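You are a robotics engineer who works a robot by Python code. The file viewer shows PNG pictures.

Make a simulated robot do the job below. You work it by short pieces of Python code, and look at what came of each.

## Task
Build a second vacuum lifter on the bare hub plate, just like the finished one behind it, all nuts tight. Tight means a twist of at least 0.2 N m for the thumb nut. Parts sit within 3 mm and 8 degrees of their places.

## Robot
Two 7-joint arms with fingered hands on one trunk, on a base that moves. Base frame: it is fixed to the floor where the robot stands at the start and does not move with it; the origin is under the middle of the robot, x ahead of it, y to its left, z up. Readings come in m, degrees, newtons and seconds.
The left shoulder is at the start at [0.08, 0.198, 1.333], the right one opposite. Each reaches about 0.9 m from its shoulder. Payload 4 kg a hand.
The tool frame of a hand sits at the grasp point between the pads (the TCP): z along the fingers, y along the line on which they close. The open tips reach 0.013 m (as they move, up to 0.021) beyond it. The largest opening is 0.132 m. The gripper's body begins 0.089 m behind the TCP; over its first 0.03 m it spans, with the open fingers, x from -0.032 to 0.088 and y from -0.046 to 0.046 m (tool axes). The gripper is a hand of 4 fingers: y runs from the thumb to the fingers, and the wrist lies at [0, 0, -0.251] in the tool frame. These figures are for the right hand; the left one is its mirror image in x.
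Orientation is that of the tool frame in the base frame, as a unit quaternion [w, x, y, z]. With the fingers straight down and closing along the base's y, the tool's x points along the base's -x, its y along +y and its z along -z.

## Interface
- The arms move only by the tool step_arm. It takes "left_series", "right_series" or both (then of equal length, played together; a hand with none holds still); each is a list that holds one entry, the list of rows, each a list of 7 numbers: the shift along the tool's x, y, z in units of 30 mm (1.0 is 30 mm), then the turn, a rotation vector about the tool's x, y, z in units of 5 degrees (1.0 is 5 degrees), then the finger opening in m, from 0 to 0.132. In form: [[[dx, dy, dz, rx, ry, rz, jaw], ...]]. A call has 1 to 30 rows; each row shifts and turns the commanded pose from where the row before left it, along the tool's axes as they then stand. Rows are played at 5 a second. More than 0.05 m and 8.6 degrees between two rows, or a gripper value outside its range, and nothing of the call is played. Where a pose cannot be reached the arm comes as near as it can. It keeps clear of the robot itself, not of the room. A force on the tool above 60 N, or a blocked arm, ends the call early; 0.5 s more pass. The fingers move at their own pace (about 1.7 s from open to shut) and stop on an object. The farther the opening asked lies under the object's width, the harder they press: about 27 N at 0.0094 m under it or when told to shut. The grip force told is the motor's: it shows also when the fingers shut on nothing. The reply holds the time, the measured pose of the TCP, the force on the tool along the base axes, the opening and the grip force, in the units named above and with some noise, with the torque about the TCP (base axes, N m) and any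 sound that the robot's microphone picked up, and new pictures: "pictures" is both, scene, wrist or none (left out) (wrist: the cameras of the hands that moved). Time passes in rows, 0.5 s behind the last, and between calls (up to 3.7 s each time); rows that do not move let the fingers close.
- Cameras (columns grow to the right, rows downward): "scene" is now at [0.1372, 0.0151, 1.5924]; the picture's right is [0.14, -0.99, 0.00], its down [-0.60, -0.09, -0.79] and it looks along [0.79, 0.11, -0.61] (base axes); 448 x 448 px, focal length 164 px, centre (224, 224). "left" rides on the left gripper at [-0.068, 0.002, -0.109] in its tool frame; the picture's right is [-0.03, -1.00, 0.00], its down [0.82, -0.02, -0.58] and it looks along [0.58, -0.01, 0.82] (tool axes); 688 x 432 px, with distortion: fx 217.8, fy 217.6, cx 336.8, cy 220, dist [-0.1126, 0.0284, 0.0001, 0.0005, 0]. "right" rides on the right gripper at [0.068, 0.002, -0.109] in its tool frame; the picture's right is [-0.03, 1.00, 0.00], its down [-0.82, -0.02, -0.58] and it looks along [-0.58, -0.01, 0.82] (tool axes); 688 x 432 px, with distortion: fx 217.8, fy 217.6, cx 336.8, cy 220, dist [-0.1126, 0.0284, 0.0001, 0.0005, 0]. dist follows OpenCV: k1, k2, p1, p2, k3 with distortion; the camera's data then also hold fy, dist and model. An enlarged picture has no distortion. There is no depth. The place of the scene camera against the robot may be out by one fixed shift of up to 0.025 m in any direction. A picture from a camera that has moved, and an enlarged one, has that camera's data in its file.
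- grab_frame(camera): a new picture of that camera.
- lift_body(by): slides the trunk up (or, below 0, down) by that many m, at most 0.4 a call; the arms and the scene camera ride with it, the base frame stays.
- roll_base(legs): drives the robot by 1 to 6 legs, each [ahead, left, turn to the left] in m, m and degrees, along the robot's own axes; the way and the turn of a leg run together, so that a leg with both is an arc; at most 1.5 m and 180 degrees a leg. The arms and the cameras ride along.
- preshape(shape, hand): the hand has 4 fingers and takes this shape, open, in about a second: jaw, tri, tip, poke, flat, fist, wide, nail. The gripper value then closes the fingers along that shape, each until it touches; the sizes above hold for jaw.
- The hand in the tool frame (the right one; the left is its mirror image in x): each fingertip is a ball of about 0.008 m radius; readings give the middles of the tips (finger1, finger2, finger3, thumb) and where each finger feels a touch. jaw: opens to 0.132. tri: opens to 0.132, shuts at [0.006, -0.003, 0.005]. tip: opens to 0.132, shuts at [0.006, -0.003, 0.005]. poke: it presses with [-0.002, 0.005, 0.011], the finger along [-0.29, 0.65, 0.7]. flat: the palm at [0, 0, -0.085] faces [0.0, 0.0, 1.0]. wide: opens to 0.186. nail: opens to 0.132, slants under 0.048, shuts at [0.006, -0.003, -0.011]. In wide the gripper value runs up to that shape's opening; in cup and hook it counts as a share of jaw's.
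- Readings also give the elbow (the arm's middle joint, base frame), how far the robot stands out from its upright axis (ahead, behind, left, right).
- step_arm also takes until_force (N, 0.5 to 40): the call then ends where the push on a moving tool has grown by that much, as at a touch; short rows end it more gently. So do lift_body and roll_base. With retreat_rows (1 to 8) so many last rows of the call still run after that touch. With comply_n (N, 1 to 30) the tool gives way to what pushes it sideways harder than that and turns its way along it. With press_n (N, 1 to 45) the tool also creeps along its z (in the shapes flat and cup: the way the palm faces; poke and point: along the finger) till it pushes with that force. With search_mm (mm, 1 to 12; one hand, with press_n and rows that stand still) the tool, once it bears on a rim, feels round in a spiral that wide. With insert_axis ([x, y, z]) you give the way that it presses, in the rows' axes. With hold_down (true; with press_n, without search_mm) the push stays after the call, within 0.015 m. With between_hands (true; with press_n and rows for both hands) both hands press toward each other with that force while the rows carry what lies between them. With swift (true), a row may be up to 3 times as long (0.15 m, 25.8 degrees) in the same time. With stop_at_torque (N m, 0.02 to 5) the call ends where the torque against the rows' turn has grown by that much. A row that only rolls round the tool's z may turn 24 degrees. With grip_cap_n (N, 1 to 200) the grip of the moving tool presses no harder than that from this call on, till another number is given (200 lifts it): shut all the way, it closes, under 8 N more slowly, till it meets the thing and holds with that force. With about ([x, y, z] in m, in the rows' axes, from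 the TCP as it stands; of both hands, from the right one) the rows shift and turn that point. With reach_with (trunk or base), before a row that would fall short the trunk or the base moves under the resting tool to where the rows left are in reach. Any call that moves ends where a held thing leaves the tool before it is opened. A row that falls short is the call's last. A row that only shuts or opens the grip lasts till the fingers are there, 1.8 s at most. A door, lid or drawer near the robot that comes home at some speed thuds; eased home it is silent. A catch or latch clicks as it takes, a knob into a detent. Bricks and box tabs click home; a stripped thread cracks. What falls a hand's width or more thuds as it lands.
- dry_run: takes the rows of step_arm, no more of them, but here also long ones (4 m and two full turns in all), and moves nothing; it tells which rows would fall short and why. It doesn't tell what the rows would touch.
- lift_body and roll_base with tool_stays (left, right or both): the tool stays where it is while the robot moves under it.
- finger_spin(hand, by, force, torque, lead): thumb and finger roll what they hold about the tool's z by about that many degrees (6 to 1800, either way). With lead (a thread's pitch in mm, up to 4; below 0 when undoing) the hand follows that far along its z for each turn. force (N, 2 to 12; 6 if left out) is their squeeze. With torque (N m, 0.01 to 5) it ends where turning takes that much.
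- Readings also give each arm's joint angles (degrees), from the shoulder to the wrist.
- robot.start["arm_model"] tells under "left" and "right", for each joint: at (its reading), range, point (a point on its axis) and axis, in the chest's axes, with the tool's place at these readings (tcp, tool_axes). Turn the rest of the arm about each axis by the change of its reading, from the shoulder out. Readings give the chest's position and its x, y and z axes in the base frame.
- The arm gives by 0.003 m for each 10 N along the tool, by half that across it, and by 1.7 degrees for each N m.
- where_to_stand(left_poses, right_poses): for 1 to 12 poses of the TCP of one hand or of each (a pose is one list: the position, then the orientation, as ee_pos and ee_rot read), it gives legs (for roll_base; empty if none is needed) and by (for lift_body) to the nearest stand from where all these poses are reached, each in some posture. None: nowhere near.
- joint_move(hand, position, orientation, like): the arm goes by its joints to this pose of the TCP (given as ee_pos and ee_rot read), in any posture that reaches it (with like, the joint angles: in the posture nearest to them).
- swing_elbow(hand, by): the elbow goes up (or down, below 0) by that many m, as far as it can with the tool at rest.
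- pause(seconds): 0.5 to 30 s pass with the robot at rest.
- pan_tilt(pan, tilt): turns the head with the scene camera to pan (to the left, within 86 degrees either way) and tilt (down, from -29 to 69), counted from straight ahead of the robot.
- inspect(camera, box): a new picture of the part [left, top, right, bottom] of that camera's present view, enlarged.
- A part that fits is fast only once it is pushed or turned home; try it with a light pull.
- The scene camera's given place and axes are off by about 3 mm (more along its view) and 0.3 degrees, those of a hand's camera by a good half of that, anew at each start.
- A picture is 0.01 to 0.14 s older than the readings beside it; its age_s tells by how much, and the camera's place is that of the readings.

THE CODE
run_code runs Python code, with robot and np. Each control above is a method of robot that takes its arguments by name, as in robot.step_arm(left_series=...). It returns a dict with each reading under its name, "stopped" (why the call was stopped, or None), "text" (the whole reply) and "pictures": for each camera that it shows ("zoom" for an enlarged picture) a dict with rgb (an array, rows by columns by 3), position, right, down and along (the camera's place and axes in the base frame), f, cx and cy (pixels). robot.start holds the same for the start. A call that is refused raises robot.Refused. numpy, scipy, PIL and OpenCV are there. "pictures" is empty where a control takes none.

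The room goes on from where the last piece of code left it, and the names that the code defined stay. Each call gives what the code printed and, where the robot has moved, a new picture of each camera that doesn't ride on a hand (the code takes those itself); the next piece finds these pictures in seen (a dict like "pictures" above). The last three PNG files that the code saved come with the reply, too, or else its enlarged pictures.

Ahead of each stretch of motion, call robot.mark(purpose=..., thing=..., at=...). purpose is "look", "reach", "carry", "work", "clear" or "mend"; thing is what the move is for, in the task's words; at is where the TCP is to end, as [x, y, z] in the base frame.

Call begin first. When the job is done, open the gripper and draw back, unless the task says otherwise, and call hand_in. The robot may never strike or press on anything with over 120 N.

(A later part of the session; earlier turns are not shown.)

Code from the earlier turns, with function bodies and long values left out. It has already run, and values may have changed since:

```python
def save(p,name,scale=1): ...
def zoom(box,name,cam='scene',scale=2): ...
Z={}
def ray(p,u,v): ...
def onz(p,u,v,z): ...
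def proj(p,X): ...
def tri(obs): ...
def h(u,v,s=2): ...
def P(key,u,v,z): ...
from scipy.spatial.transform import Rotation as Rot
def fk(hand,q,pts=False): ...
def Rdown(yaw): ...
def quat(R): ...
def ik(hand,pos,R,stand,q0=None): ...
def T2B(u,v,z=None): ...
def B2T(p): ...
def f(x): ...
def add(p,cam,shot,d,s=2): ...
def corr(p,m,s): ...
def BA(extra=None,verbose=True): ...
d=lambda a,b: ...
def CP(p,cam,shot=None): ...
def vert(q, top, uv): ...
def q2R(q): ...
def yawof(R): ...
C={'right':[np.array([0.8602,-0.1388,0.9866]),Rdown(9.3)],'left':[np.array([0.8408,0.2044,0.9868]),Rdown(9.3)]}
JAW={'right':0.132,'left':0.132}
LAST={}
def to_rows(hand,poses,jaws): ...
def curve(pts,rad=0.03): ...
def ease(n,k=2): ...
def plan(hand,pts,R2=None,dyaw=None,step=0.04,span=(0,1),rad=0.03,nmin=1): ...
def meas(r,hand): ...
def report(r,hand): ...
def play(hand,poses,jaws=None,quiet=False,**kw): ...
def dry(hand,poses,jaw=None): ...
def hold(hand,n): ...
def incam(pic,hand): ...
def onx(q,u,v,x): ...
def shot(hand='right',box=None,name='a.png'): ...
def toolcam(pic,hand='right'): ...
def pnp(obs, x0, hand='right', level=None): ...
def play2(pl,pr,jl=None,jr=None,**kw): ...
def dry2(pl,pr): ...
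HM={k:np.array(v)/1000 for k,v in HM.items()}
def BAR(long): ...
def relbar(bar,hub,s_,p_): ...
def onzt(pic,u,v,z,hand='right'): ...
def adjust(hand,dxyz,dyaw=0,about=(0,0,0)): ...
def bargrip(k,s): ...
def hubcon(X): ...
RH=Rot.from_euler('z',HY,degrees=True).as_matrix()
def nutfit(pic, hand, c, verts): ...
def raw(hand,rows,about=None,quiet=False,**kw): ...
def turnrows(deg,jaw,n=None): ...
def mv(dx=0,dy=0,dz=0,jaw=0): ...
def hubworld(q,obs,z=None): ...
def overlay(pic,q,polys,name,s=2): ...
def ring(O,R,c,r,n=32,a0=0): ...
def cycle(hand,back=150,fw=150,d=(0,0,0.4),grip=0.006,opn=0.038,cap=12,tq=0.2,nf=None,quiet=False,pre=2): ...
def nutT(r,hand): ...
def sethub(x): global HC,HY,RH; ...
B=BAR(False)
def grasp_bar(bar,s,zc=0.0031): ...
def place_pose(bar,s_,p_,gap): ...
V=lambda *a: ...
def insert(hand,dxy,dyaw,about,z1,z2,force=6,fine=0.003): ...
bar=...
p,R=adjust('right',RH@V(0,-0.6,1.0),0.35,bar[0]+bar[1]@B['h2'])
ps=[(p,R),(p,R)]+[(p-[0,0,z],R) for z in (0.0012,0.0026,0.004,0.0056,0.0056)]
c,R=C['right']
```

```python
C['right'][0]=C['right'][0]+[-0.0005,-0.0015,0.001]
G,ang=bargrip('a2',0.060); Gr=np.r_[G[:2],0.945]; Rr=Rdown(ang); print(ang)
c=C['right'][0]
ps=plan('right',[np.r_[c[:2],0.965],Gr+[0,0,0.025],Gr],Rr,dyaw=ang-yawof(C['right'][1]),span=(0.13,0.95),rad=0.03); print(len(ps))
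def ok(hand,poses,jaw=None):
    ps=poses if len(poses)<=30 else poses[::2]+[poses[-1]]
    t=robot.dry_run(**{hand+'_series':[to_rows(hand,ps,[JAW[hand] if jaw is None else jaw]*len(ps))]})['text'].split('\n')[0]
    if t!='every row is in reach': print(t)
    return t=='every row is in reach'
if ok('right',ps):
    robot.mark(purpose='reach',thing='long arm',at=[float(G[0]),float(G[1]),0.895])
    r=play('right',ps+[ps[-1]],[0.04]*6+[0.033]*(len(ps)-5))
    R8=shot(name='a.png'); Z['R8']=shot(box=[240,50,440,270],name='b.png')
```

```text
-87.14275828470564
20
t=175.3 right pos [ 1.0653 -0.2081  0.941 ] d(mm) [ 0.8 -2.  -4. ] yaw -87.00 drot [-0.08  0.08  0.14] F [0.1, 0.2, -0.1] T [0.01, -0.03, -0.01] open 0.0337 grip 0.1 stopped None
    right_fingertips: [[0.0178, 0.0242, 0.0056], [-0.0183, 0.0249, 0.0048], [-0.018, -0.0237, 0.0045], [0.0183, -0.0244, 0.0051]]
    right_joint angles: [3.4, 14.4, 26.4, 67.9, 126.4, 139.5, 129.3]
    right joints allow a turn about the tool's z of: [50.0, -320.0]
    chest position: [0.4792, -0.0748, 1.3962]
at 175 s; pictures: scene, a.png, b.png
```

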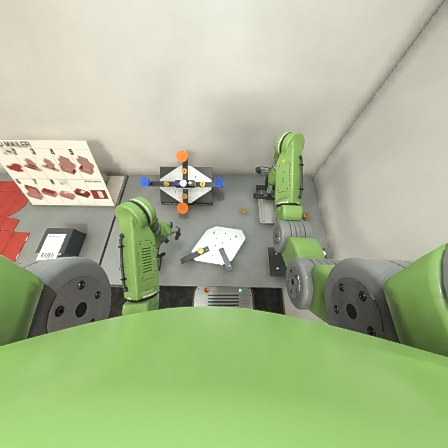

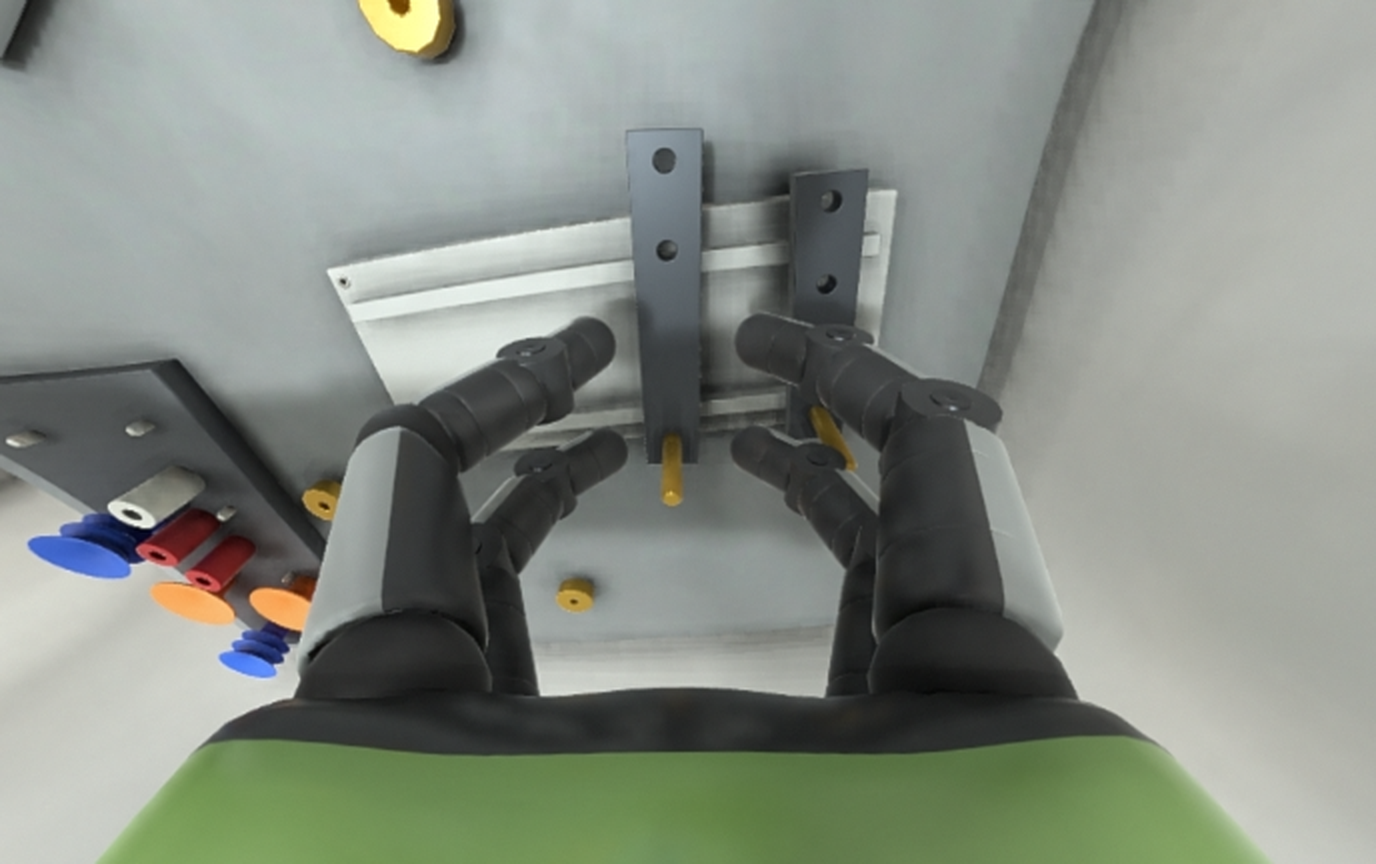

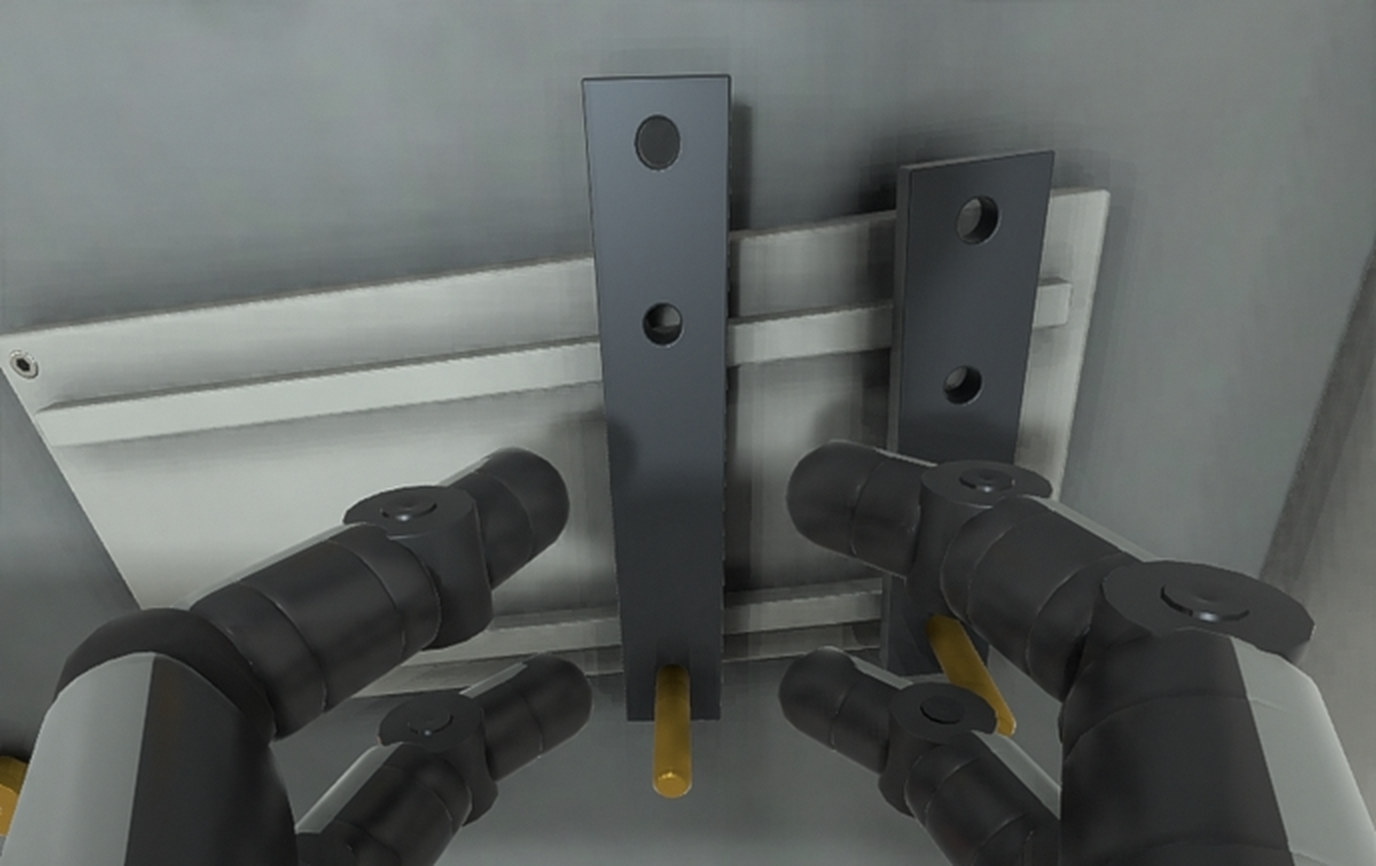

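```python
B=BAR(True); pic=Z['R8']
bar=pnp([(pic,B['h1'],658,142),(pic,B['h2'],663,324),(pic,B['t'],672,783),(pic,B['iR'],582,79),(pic,B['iL'],731,74),(pic,B['oR'],627,720),(pic,B['oL'],720,718)],[0.06,0,0.052,0],level=0.002)
def grasp_bar(bar,s,zc=0.0028,y0=0.0010):
    o,Rb=bar; g=o+Rb@np.array([s,0,0]); ex=Rb[:,0]; a=np.degrees(np.arctan(ex[1]/ex[0]))
    c,R=C['right']; p=c+R@(g-[0,y0,zc]); return p,Rot.from_euler('z',-a,degrees=True).as_matrix()@R
p,R=grasp_bar(bar,0.060); print(p-C['right'][0],yawof(R))
ps=plan('right',[p+[0,0,0.03],p],R,span=(0,0.5),step=0.012)
if ok('right',ps):
    r=play('right',ps+[ps[-1]]*2,until_force=4)
    Z['g2']=shot(box=[240,50,440,320],name='a.png')
```

```text
pnp [62.4  -1.41 50.9 ] yaw,tilt [-0.26  0.    0.  ] rms 0.34
[-0.0028  0.0023 -0.0481] -87.40690452286618
t=179.0 right pos [ 1.0621 -0.2025  0.8956] d(mm) [ 0.4  1.3 -1.3] yaw -87.25 drot [0.16 0.   0.16] F [-0.5, -0.9, 1.6] T [0.04, -0.05, 0.04] open 0.0336 grip 0.1 stopped stopped in row 9 (right hand): the force on the tool changed by as much as was asked; the commanded pose now lies on the row's line, as far along as the tool got
    right_mean force: [-0.27, -0.22, 2.93]
    right_fingertips: [[0.018, 0.0248, 0.0061], [-0.0183, 0.0249, 0.0048], [-0.018, -0.0237, 0.0045], [0.0191, -0.0246, 0.0051]]
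    right_touch: [[0.0199, 0.0245, 0.0147], -, -, -]
    right_joint angles: [3.0, 15.6, 19.3, 67.8, 134.2, 128.4, 137.5]
    right joints allow a turn about the tool's z of: [30.0, -320.0]
    chest position: [0.4791, -0.0747, 1.3962]
    stopped in row 9 (right hand): the force on the tool changed by as much as was asked; the commanded pose now lies on the row's line, as far along as the tool got
at 179 s; pictures: scene, a.png
```

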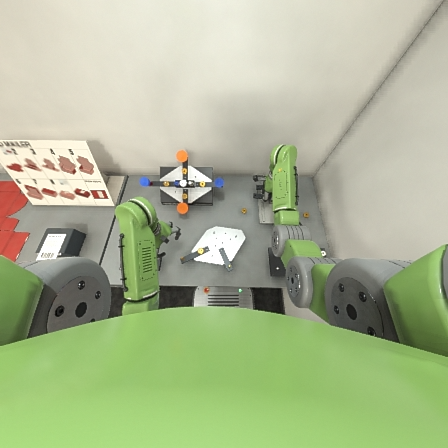

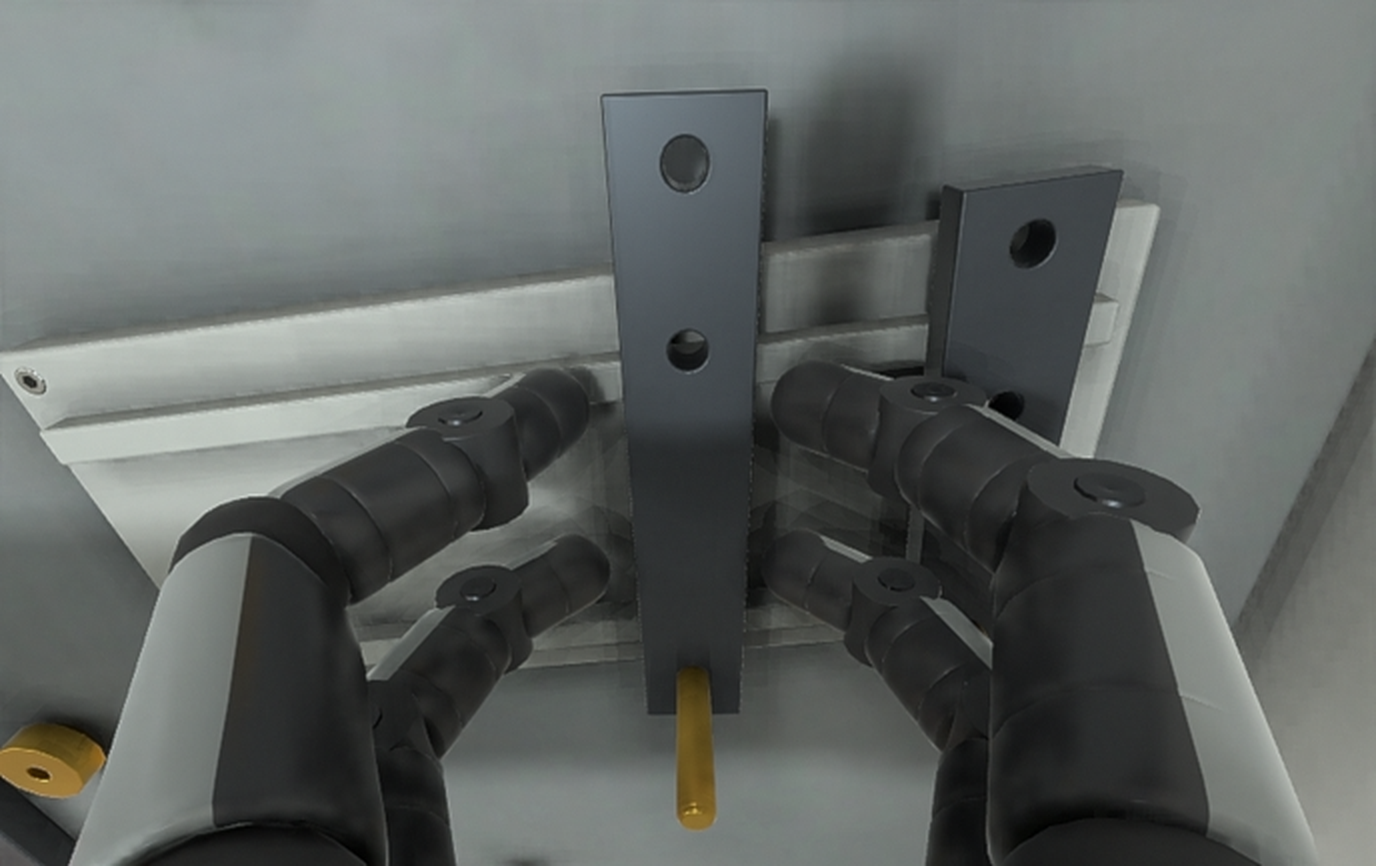

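```python
C['right'][0][2]=0.8955
r=play('right',hold('right',2),0.0,grip_cap_n=24)
Z['g2']=shot(box=[240,50,440,320],name='a.png')
```

```text
t=180.3 right pos [ 1.0625 -0.2026  0.8958] d(mm) [0.8 1.2 0.3] yaw -87.25 drot [0.16 0.   0.16] F [0.1, 1.2, 0.4] T [0.01, -0.05, 0.01] open 0.02 grip 23.8 stopped None
    right_mean force: [0.37, -0.36, 1.81]
    right_fingertips: [[0.0181, 0.0164, 0.0046], [-0.0179, 0.0166, 0.0043], [-0.0186, -0.0158, 0.0035], [0.0195, -0.0167, 0.0046]]
    right_touch: [[0.018, 0.0131, 0.0052], [-0.0176, 0.0133, 0.0042], [-0.0177, -0.0107, 0.0041], [0.0191, -0.0114, 0.005]]
    right_joint angles: [3.0, 15.6, 19.2, 67.7, 134.3, 128.3, 137.7]
    right joints allow a turn about the tool's z of: [30.0, -320.0]
    chest position: [0.4794, -0.0747, 1.3962]
at 180 s; pictures: scene, a.png
```

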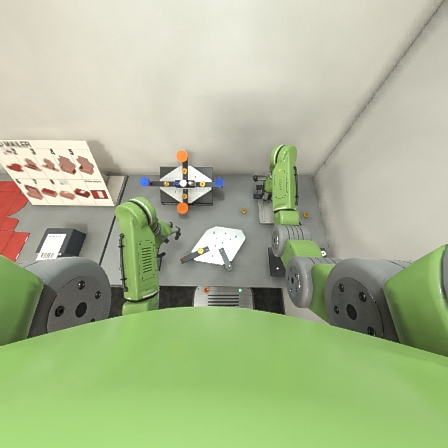

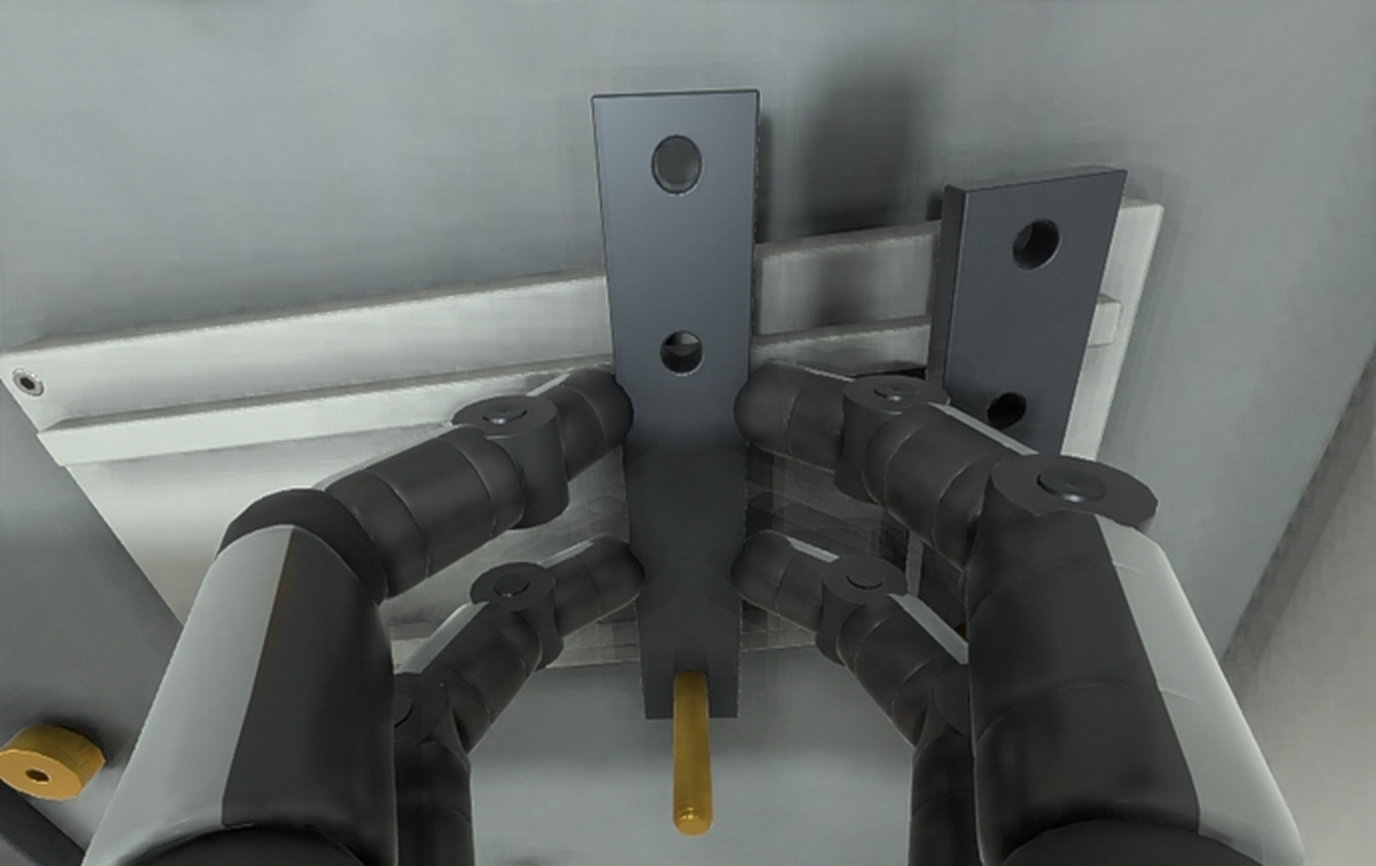

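```python
pic=Z['g2']
bar=pnp([(pic,B['h1'],676.5,164),(pic,B['h2'],681,353),(pic,B['t'],693,821),(pic,B['iR'],591,96),(pic,B['iL'],760,90),(pic,B['oR'],645,718),(pic,B['oL'],737,717)],[0.06,0,0.003,0],level=0.002)
C['right'][0]=np.array([1.0622,-0.2029,0.8957])
G,Rr=place_pose(bar,'sR','pR',0.005); print(G,yawof(Rr))
c=C['right'][0]
ps=plan('right',[np.r_[c[:2],0.96],np.r_[G[:2],0.96],G],Rr,span=(0.18,0.8),rad=0.025,step=0.03); print(len(ps))
if ok('right',ps):
    robot.mark(purpose='carry',thing='long arm',at=[float(G[0]),float(G[1]),0.888])
    r=play('right',ps+[ps[-1]]*2)
    Z['R9a']=shot(box=[305,60,375,112],name='a.png'); Z['R9']=shot(box=[160,0,510,120],name='b.png'); Z['R9d']=shot(box=[240,130,440,325],name='c.png')
```

```text
pnp [57.4   1.23  3.64] yaw,tilt [ 0.23  0.   -0.03] rms 0.47
[ 0.8461 -0.1055  0.9152] -57.125782027719254
13
t=184.0 right pos [ 0.845  -0.1088  0.9138] d(mm) [-1.1 -3.3 -1.4] yaw -56.72 drot [ 0.15 -0.21  0.41] F [-0.1, 1.2, -1.2] T [0.02, -0.01, 0.02] open 0.0201 grip 24.1 stopped None
    right_mean force: [-0.02, -0.16, -1.09]
    right_fingertips: [[0.0181, 0.0164, 0.0046], [-0.0179, 0.0166, 0.0043], [-0.0186, -0.0158, 0.0035], [0.0188, -0.0164, 0.0044]]
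    right_touch: [[0.0176, 0.0121, 0.0046], [-0.0176, 0.0126, 0.0039], [-0.0184, -0.0108, 0.0038], [0.0196, -0.0109, 0.0047]]
    right_joint angles: [-20.6, -26.2, 38.2, 97.6, 125.4, 140.9, 122.1]
    right joints allow a turn about the tool's z of: [70.0, -310.0]
    chest position: [0.4775, -0.0737, 1.4053]
at 184 s; pictures: scene, a.png, b.png, c.png
```

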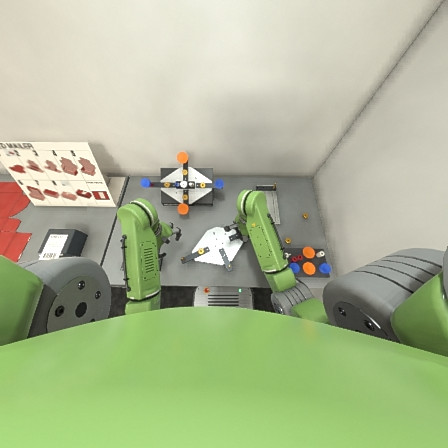

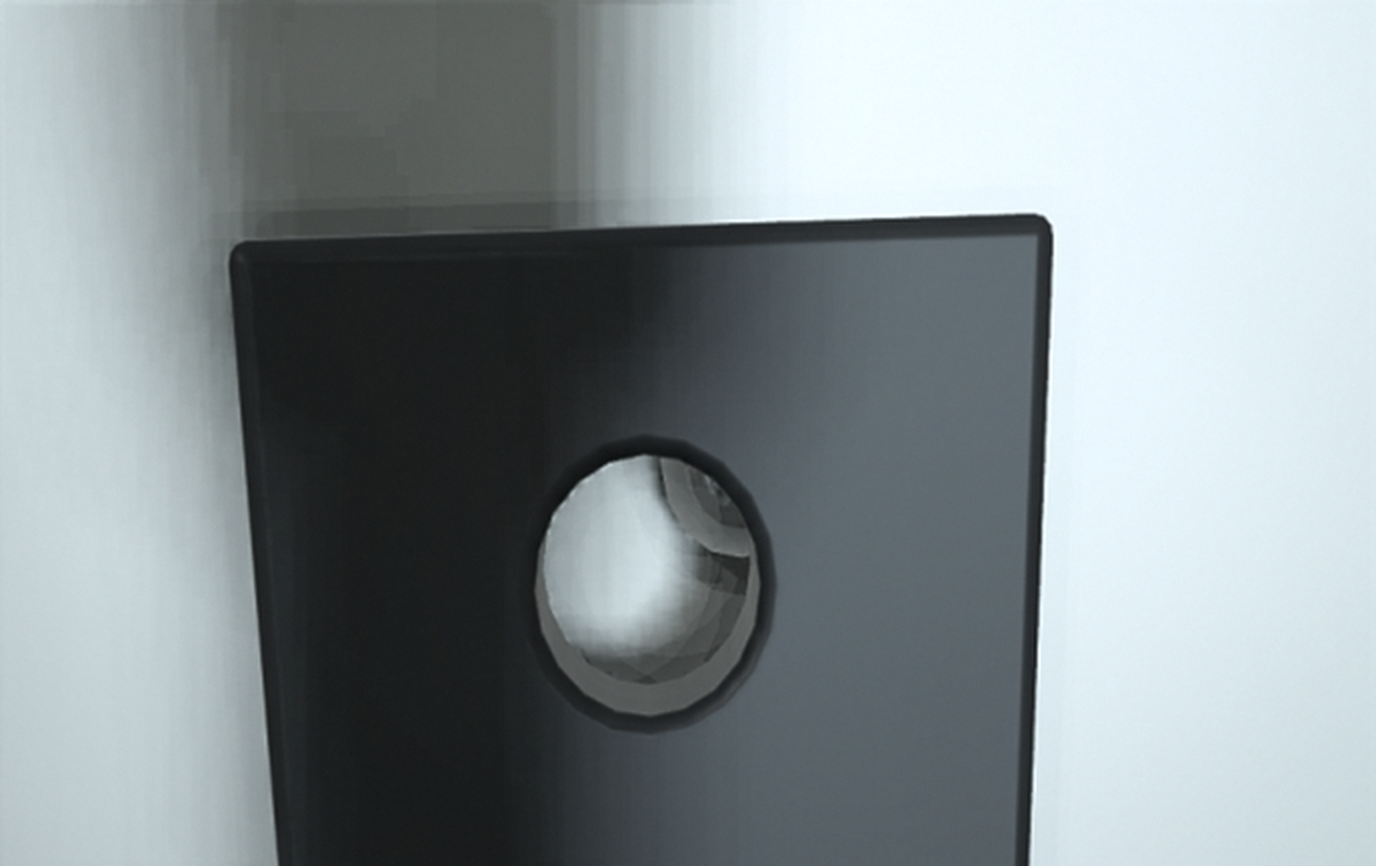

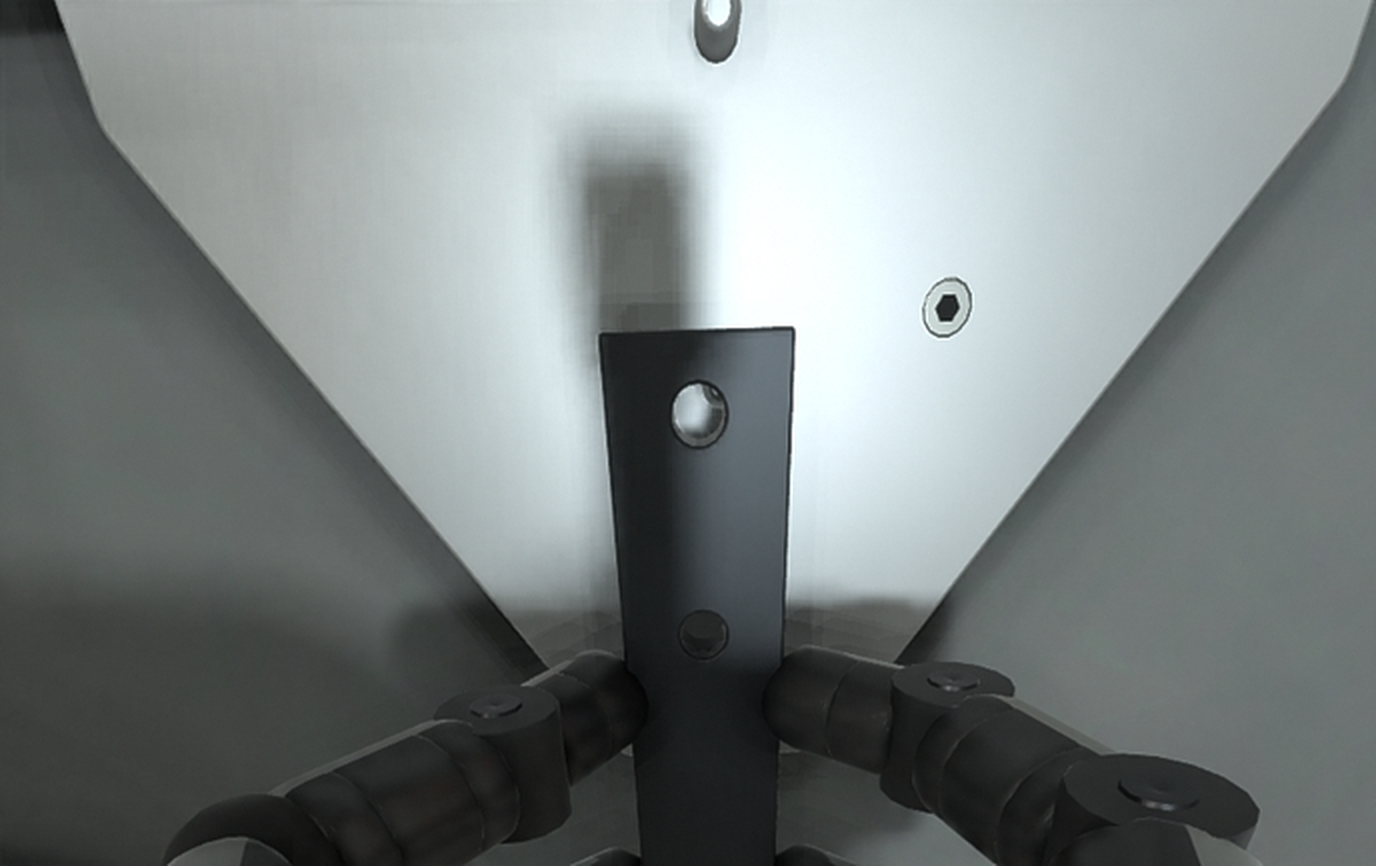

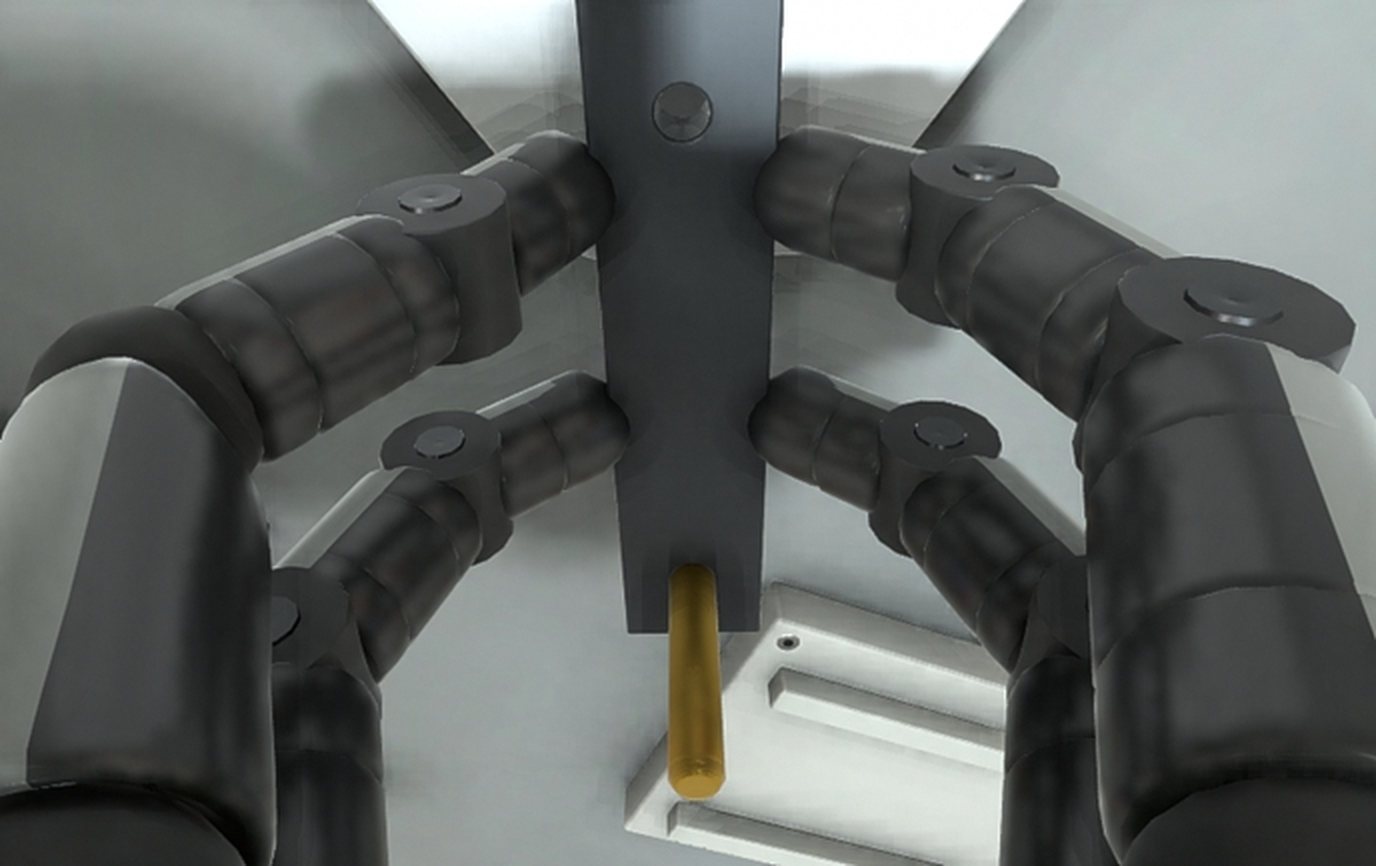

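```python
bar=pnp([(Z['R9a'],B['h1'],648,585),(Z['R9d'],B['h2'],682,112),(Z['R9a'],B['iR'],228,241),(Z['R9a'],B['iL'],1053,211),(Z['R9d'],B['t'],697,785),(Z['R9d'],B['oR'],627,633),(Z['R9d'],B['oL'],760,631)],[0.06,0,0.003,0],level=0.005)
hub=pnp([(Z['R9'],HM['kFR'],103,128),(Z['R9'],HM['kBR'],1345,84),(Z['R9'],HM['scrB'],947,307),(Z['R9a'],HM['pR'],741,459),(Z['R9'],V(0,-20,0),716,63),(Z['R9'],HM['cR'],717,10)],[0.117,0,0.04,90],level=0.003)
e=relbar(bar,hub,'sR','pR')
def corr_bar(e,s_,p_):
    d2=(HM[s_]-e['h2']); v=e['h2']-e['h1']; w=HM[s_]-HM[p_]
    return RH@np.r_[d2[:2],0], float(np.degrees(np.arctan2(v[0]*w[1]-v[1]*w[0],v[:2]@w[:2]))), -d2[2]
dxy,dy_,gap=corr_bar(e,'sR','pR'); print(dxy,dy_,gap)
r=insert('right',dxy,dy_,bar[0]+bar[1]@B['h2'],gap-0.0025,gap+0.011)
Z['R10a']=shot(box=[305,70,375,114],name='a.png'); Z['R10b']=shot(box=[305,130,375,174],name='b.png'); Z['R10c']=shot(box=[240,0,440,125],name='c.png')
```

```text
pnp [57.47  1.67  4.17] yaw,tilt [ 0.19 -0.03 -0.64] rms 0.93
pnp [116.28   5.13  41.72] yaw,tilt [90.1   0.09 -0.01] rms 0.55
h2 bottom minus sR top (hub frame, mm) [-3.56 -1.91  6.83]
h1 bottom minus pR top (hub frame, mm) [-3.6  -1.91 20.43]
bar axes in hub frame [[ 0.0015 -0.9999  0.011 ]
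 [ 1.      0.0015  0.002 ]
 [-0.002   0.011   0.9999]]
[0.0019 0.0035 0.    ] -0.08394595341832847 0.006834012903294297
t=186.0 right pos [ 0.8479 -0.1033  0.8978] d(mm) [-0.1 -1.4  0.5] yaw -56.62 drot [ 0.2  -0.11  0.59] F [-1.6, -0.3, 0.4] T [0.01, 0.06, 0.05] open 0.0207 grip 24.0 stopped None
    right_fingertips: [[0.0181, 0.0169, 0.003], [-0.0179, 0.0166, 0.0043], [-0.0186, -0.0158, 0.0035], [0.0188, -0.0164, 0.0044]]
    right_touch: [[0.0178, 0.0131, 0.0038], [-0.0182, 0.0125, 0.0037], [-0.018, -0.0114, 0.0049], [0.0187, -0.0114, 0.0035]]
    right_joint angles: [-21.1, -23.8, 34.3, 96.7, 128.8, 136.3, 125.8]
    right joints allow a turn about the tool's z of: [50.0, -310.0]
    chest position: [0.477, -0.074, 1.4053]
at 186 s; pictures: scene, a.png, b.png, c.png
```

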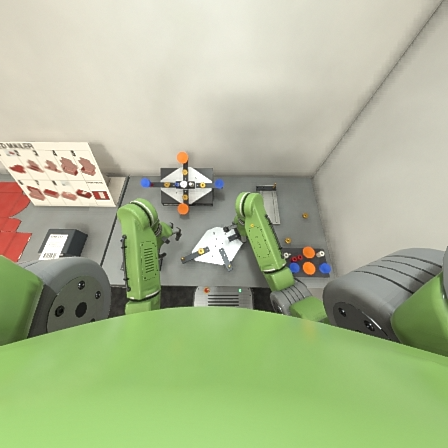

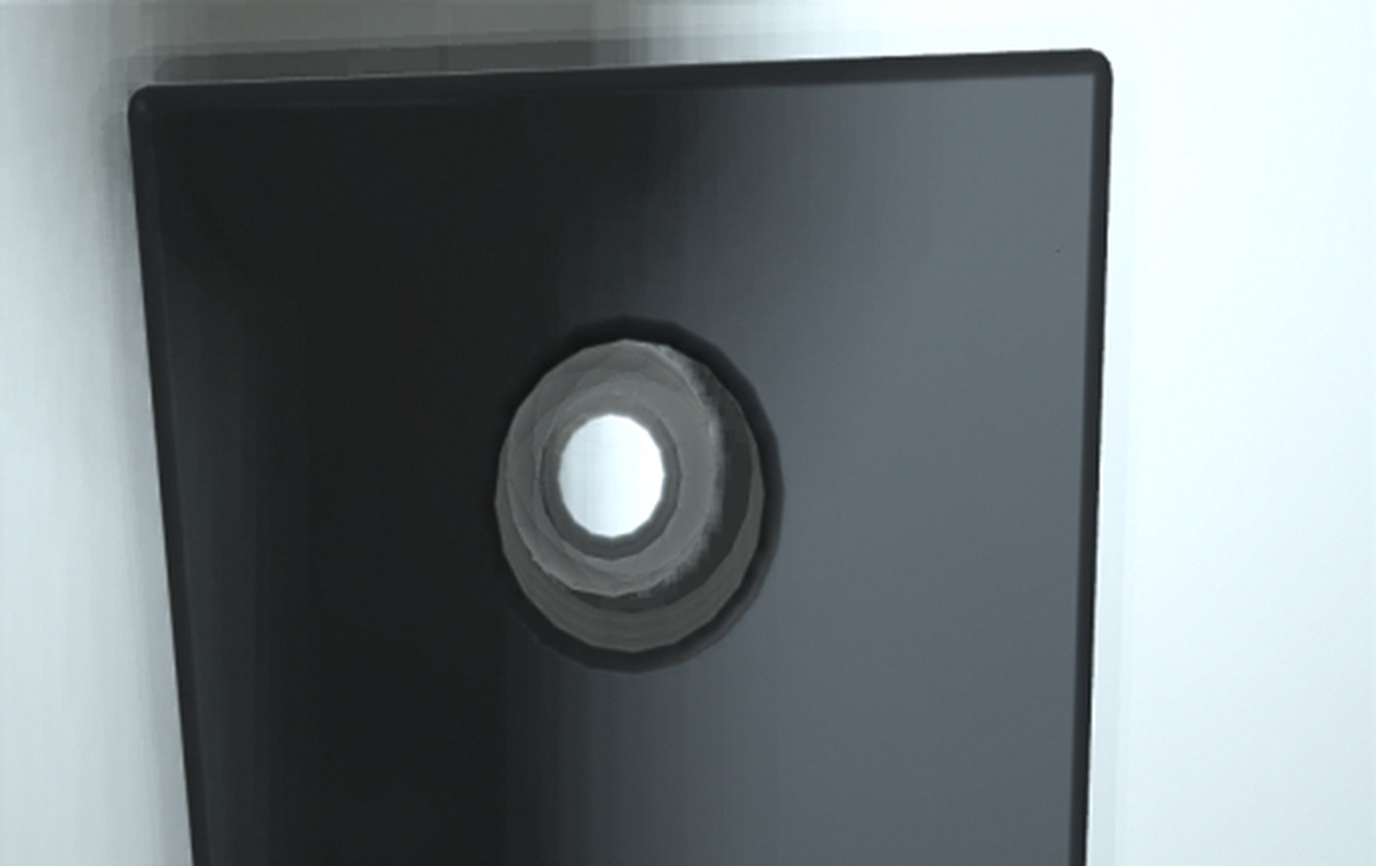

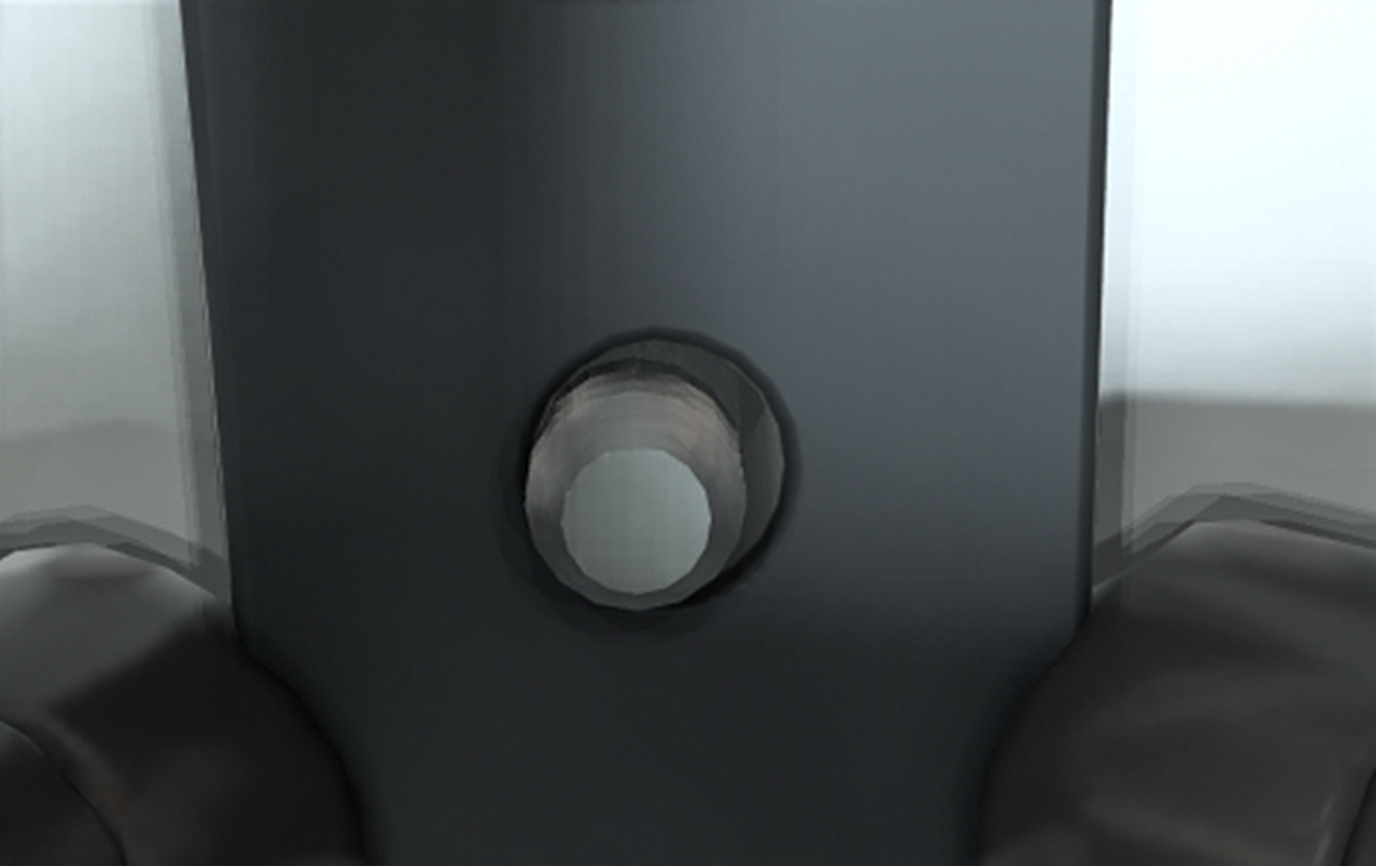

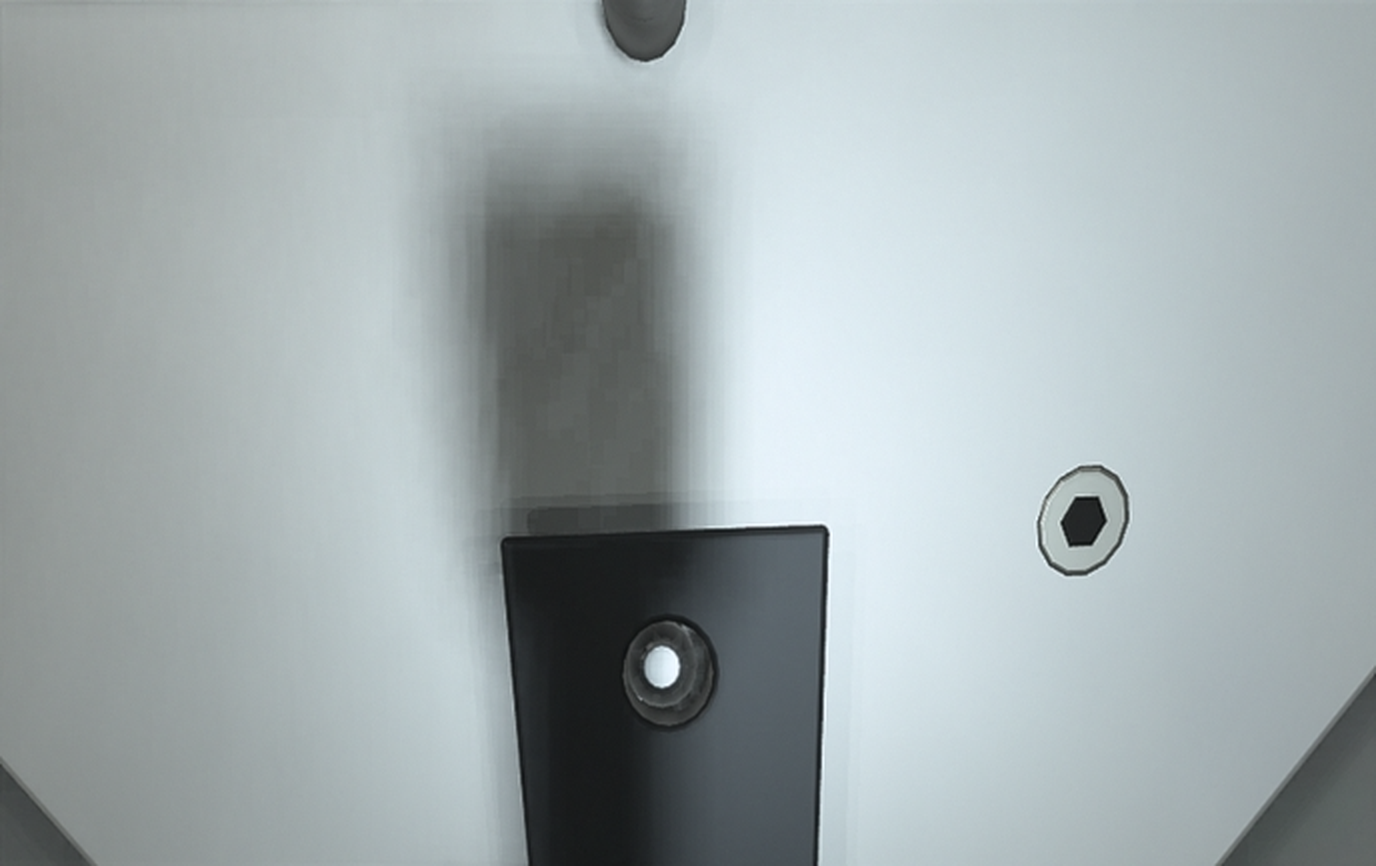

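```python
bar=pnp([(Z['R10a'],B['h1'],630,495),(Z['R10b'],B['h2'],657,465),(Z['R10a'],B['iR'],127,86),(Z['R10a'],B['iL'],1113,46),(Z['R9d'],B['t'],697,785),(Z['R9d'],B['oR'],627,633),(Z['R9d'],B['oL'],760,631)],[0.06,0,0.003,0],level=0.005)
hub=pnp([(Z['R10a'],HM['pR'],611.5,476),(Z['R10b'],HM['sR'],636,521),(Z['R10c'],HM['scrB'],1083,520),(Z['R10c'],V(0,-20,0),645,61)],[0.117,0,0.02,90],level=0.002)
e=relbar(bar,hub,'sR','pR'); dxy,dy_,gap=corr_bar(e,'sR','pR'); print(dxy,dy_,gap, RH.T@np.array(LAST['r']['right_ft_force']))
```

```text
pnp [57.46  1.41  4.26] yaw,tilt [ 0.33 -0.05 -0.64] rms 0.96
pnp [114.1    0.53  22.82] yaw,tilt [90.31  0.02 -0.01] rms 0.82
h2 bottom minus sR top (hub frame, mm) [  0.6    0.25 -12.14]
h1 bottom minus pR top (hub frame, mm) [0.58 0.25 1.45]
bar axes in hub frame [[ 0.0005 -0.9999  0.0109]
 [ 1.      0.0005  0.0012]
 [-0.0012  0.0109  0.9999]]
[-0.0004 -0.0005  0.    ] -0.028660952618126716 -0.01214033675171896 [-1.5041  0.6227  0.4   ]
at 186 s; pictures: none, as the robot has not moved
```

```python
c,R=C['right']; p=c+RH@V(-1.0,-0.2,0)
ps=[(p,R),(p,R)]+[(p-[0,0,z],R) for z in (0.0015,0.0035,0.0055,0.0075,0.0092,0.0092)]
r=play('right',ps,until_force=7)
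Z['R10']=shot(box=[240,30,440,180],name='a.png')
```

```text
t=187.8 right pos [ 0.8476 -0.103   0.8969] d(mm) [ 0.3 -0.3  8.8] yaw -56.72 drot [ 0.25 -0.27  0.49] F [0.2, 0.9, 0.9] T [0.05, 0.03, -0.01] open 0.0209 grip 23.9 stopped stopped in row 6 (right hand): the force on the tool changed by as much as was asked; the commanded pose now lies on the row's line, as far along as the tool got
    right_fingertips: [[0.0181, 0.0169, 0.003], [-0.0179, 0.0166, 0.0043], [-0.0186, -0.0158, 0.0035], [0.0188, -0.0164, 0.0044]]
    right_touch: [[0.0175, 0.0126, 0.0044], [-0.0172, 0.0131, 0.0041], [-0.0188, -0.011, 0.0041], [0.019, -0.0103, 0.0031]]
    right_joint angles: [-20.9, -23.7, 34.0, 96.8, 129.2, 135.9, 126.0]
    right joints allow a turn about the tool's z of: [50.0, -310.0]
    chest position: [0.4772, -0.0738, 1.4053]
    stopped in row 6 (right hand): the force on the tool changed by as much as was asked; the commanded pose now lies on the row's line, as far along as the tool got
at 188 s; pictures: scene, a.png
```

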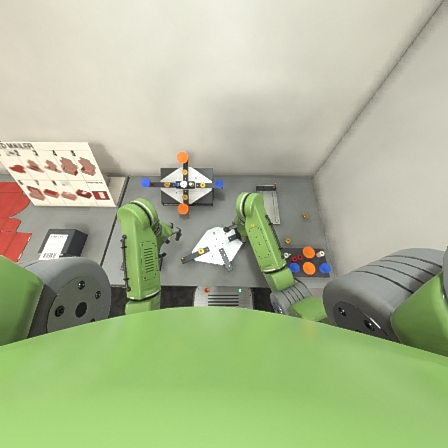

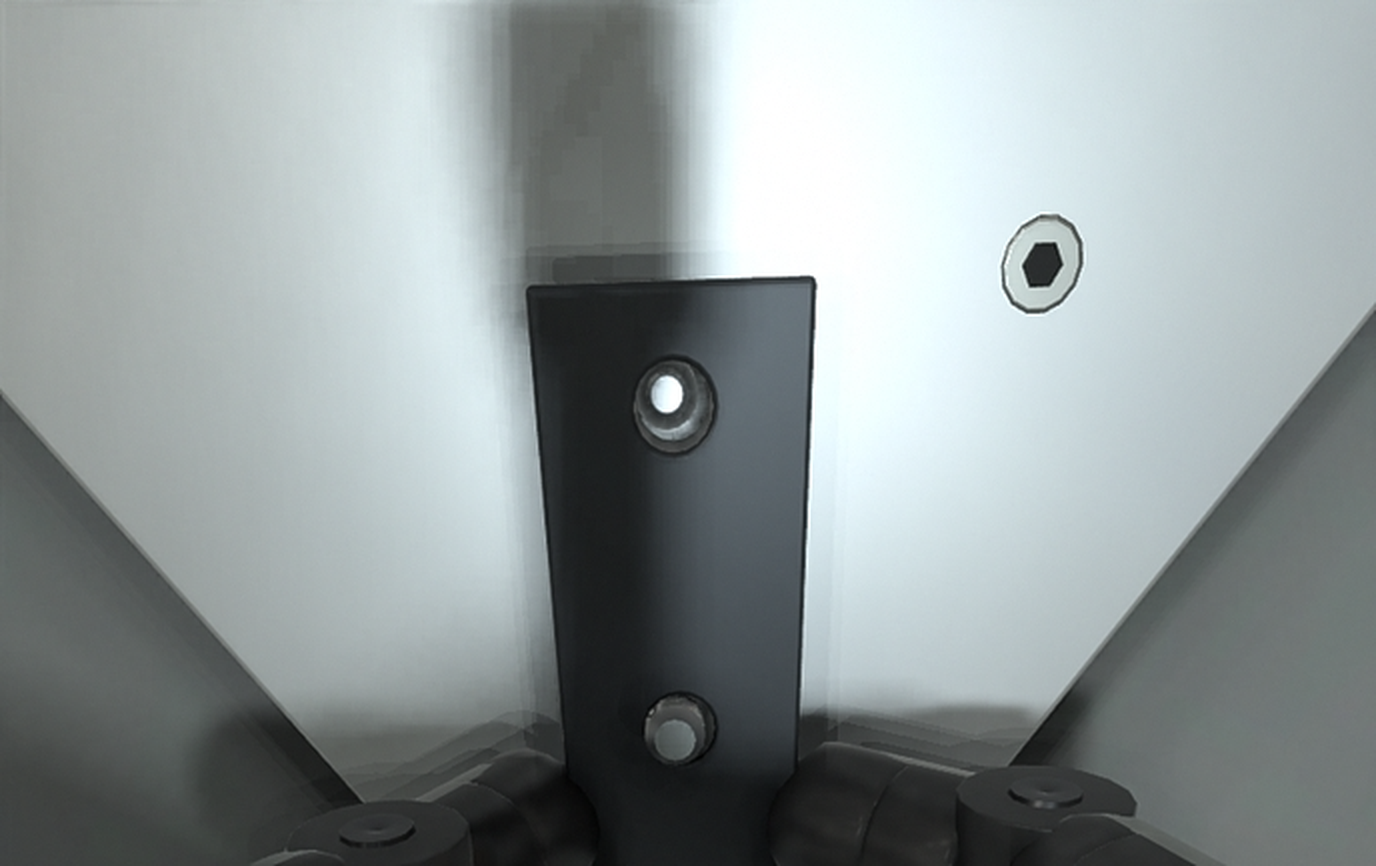

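```python
C['right'][0][2]=0.8962
c,R=C['right']; p=c+RH@V(-0.7,0.3,1.0)
ps=[(p,R),(p,R)]+[(p-[0,0,z],R) for z in (0.0015,0.0035,0.0055,0.0075,0.0093,0.0093)]
r=play('right',ps,until_force=7)
Z['R10']=shot(box=[240,30,440,180],name='a.png')
```

```text
t=189.6 right pos [ 0.8466 -0.1035  0.8873] d(mm) [ 0.1 -0.7 -0.6] yaw -56.72 drot [ 0.25 -0.27  0.49] F [0.7, 0.4, 1.0] T [0.04, -0.02, 0.0] open 0.0207 grip 23.6 stopped None
    right_fingertips: [[0.0181, 0.0169, 0.003], [-0.0179, 0.0166, 0.0043], [-0.0186, -0.0158, 0.0035], [0.0188, -0.0164, 0.0044]]
    right_touch: [[0.0179, 0.0129, 0.0055], [-0.0179, 0.0129, 0.0038], [-0.0174, -0.0106, 0.0032], [0.0199, -0.0107, 0.0043]]
    right_joint angles: [-21.0, -23.3, 32.3, 96.8, 130.6, 133.6, 127.7]
    right joints allow a turn about the tool's z of: [50.0, -310.0]
    chest position: [0.4774, -0.0739, 1.4053]
at 190 s; pictures: scene, a.png
```

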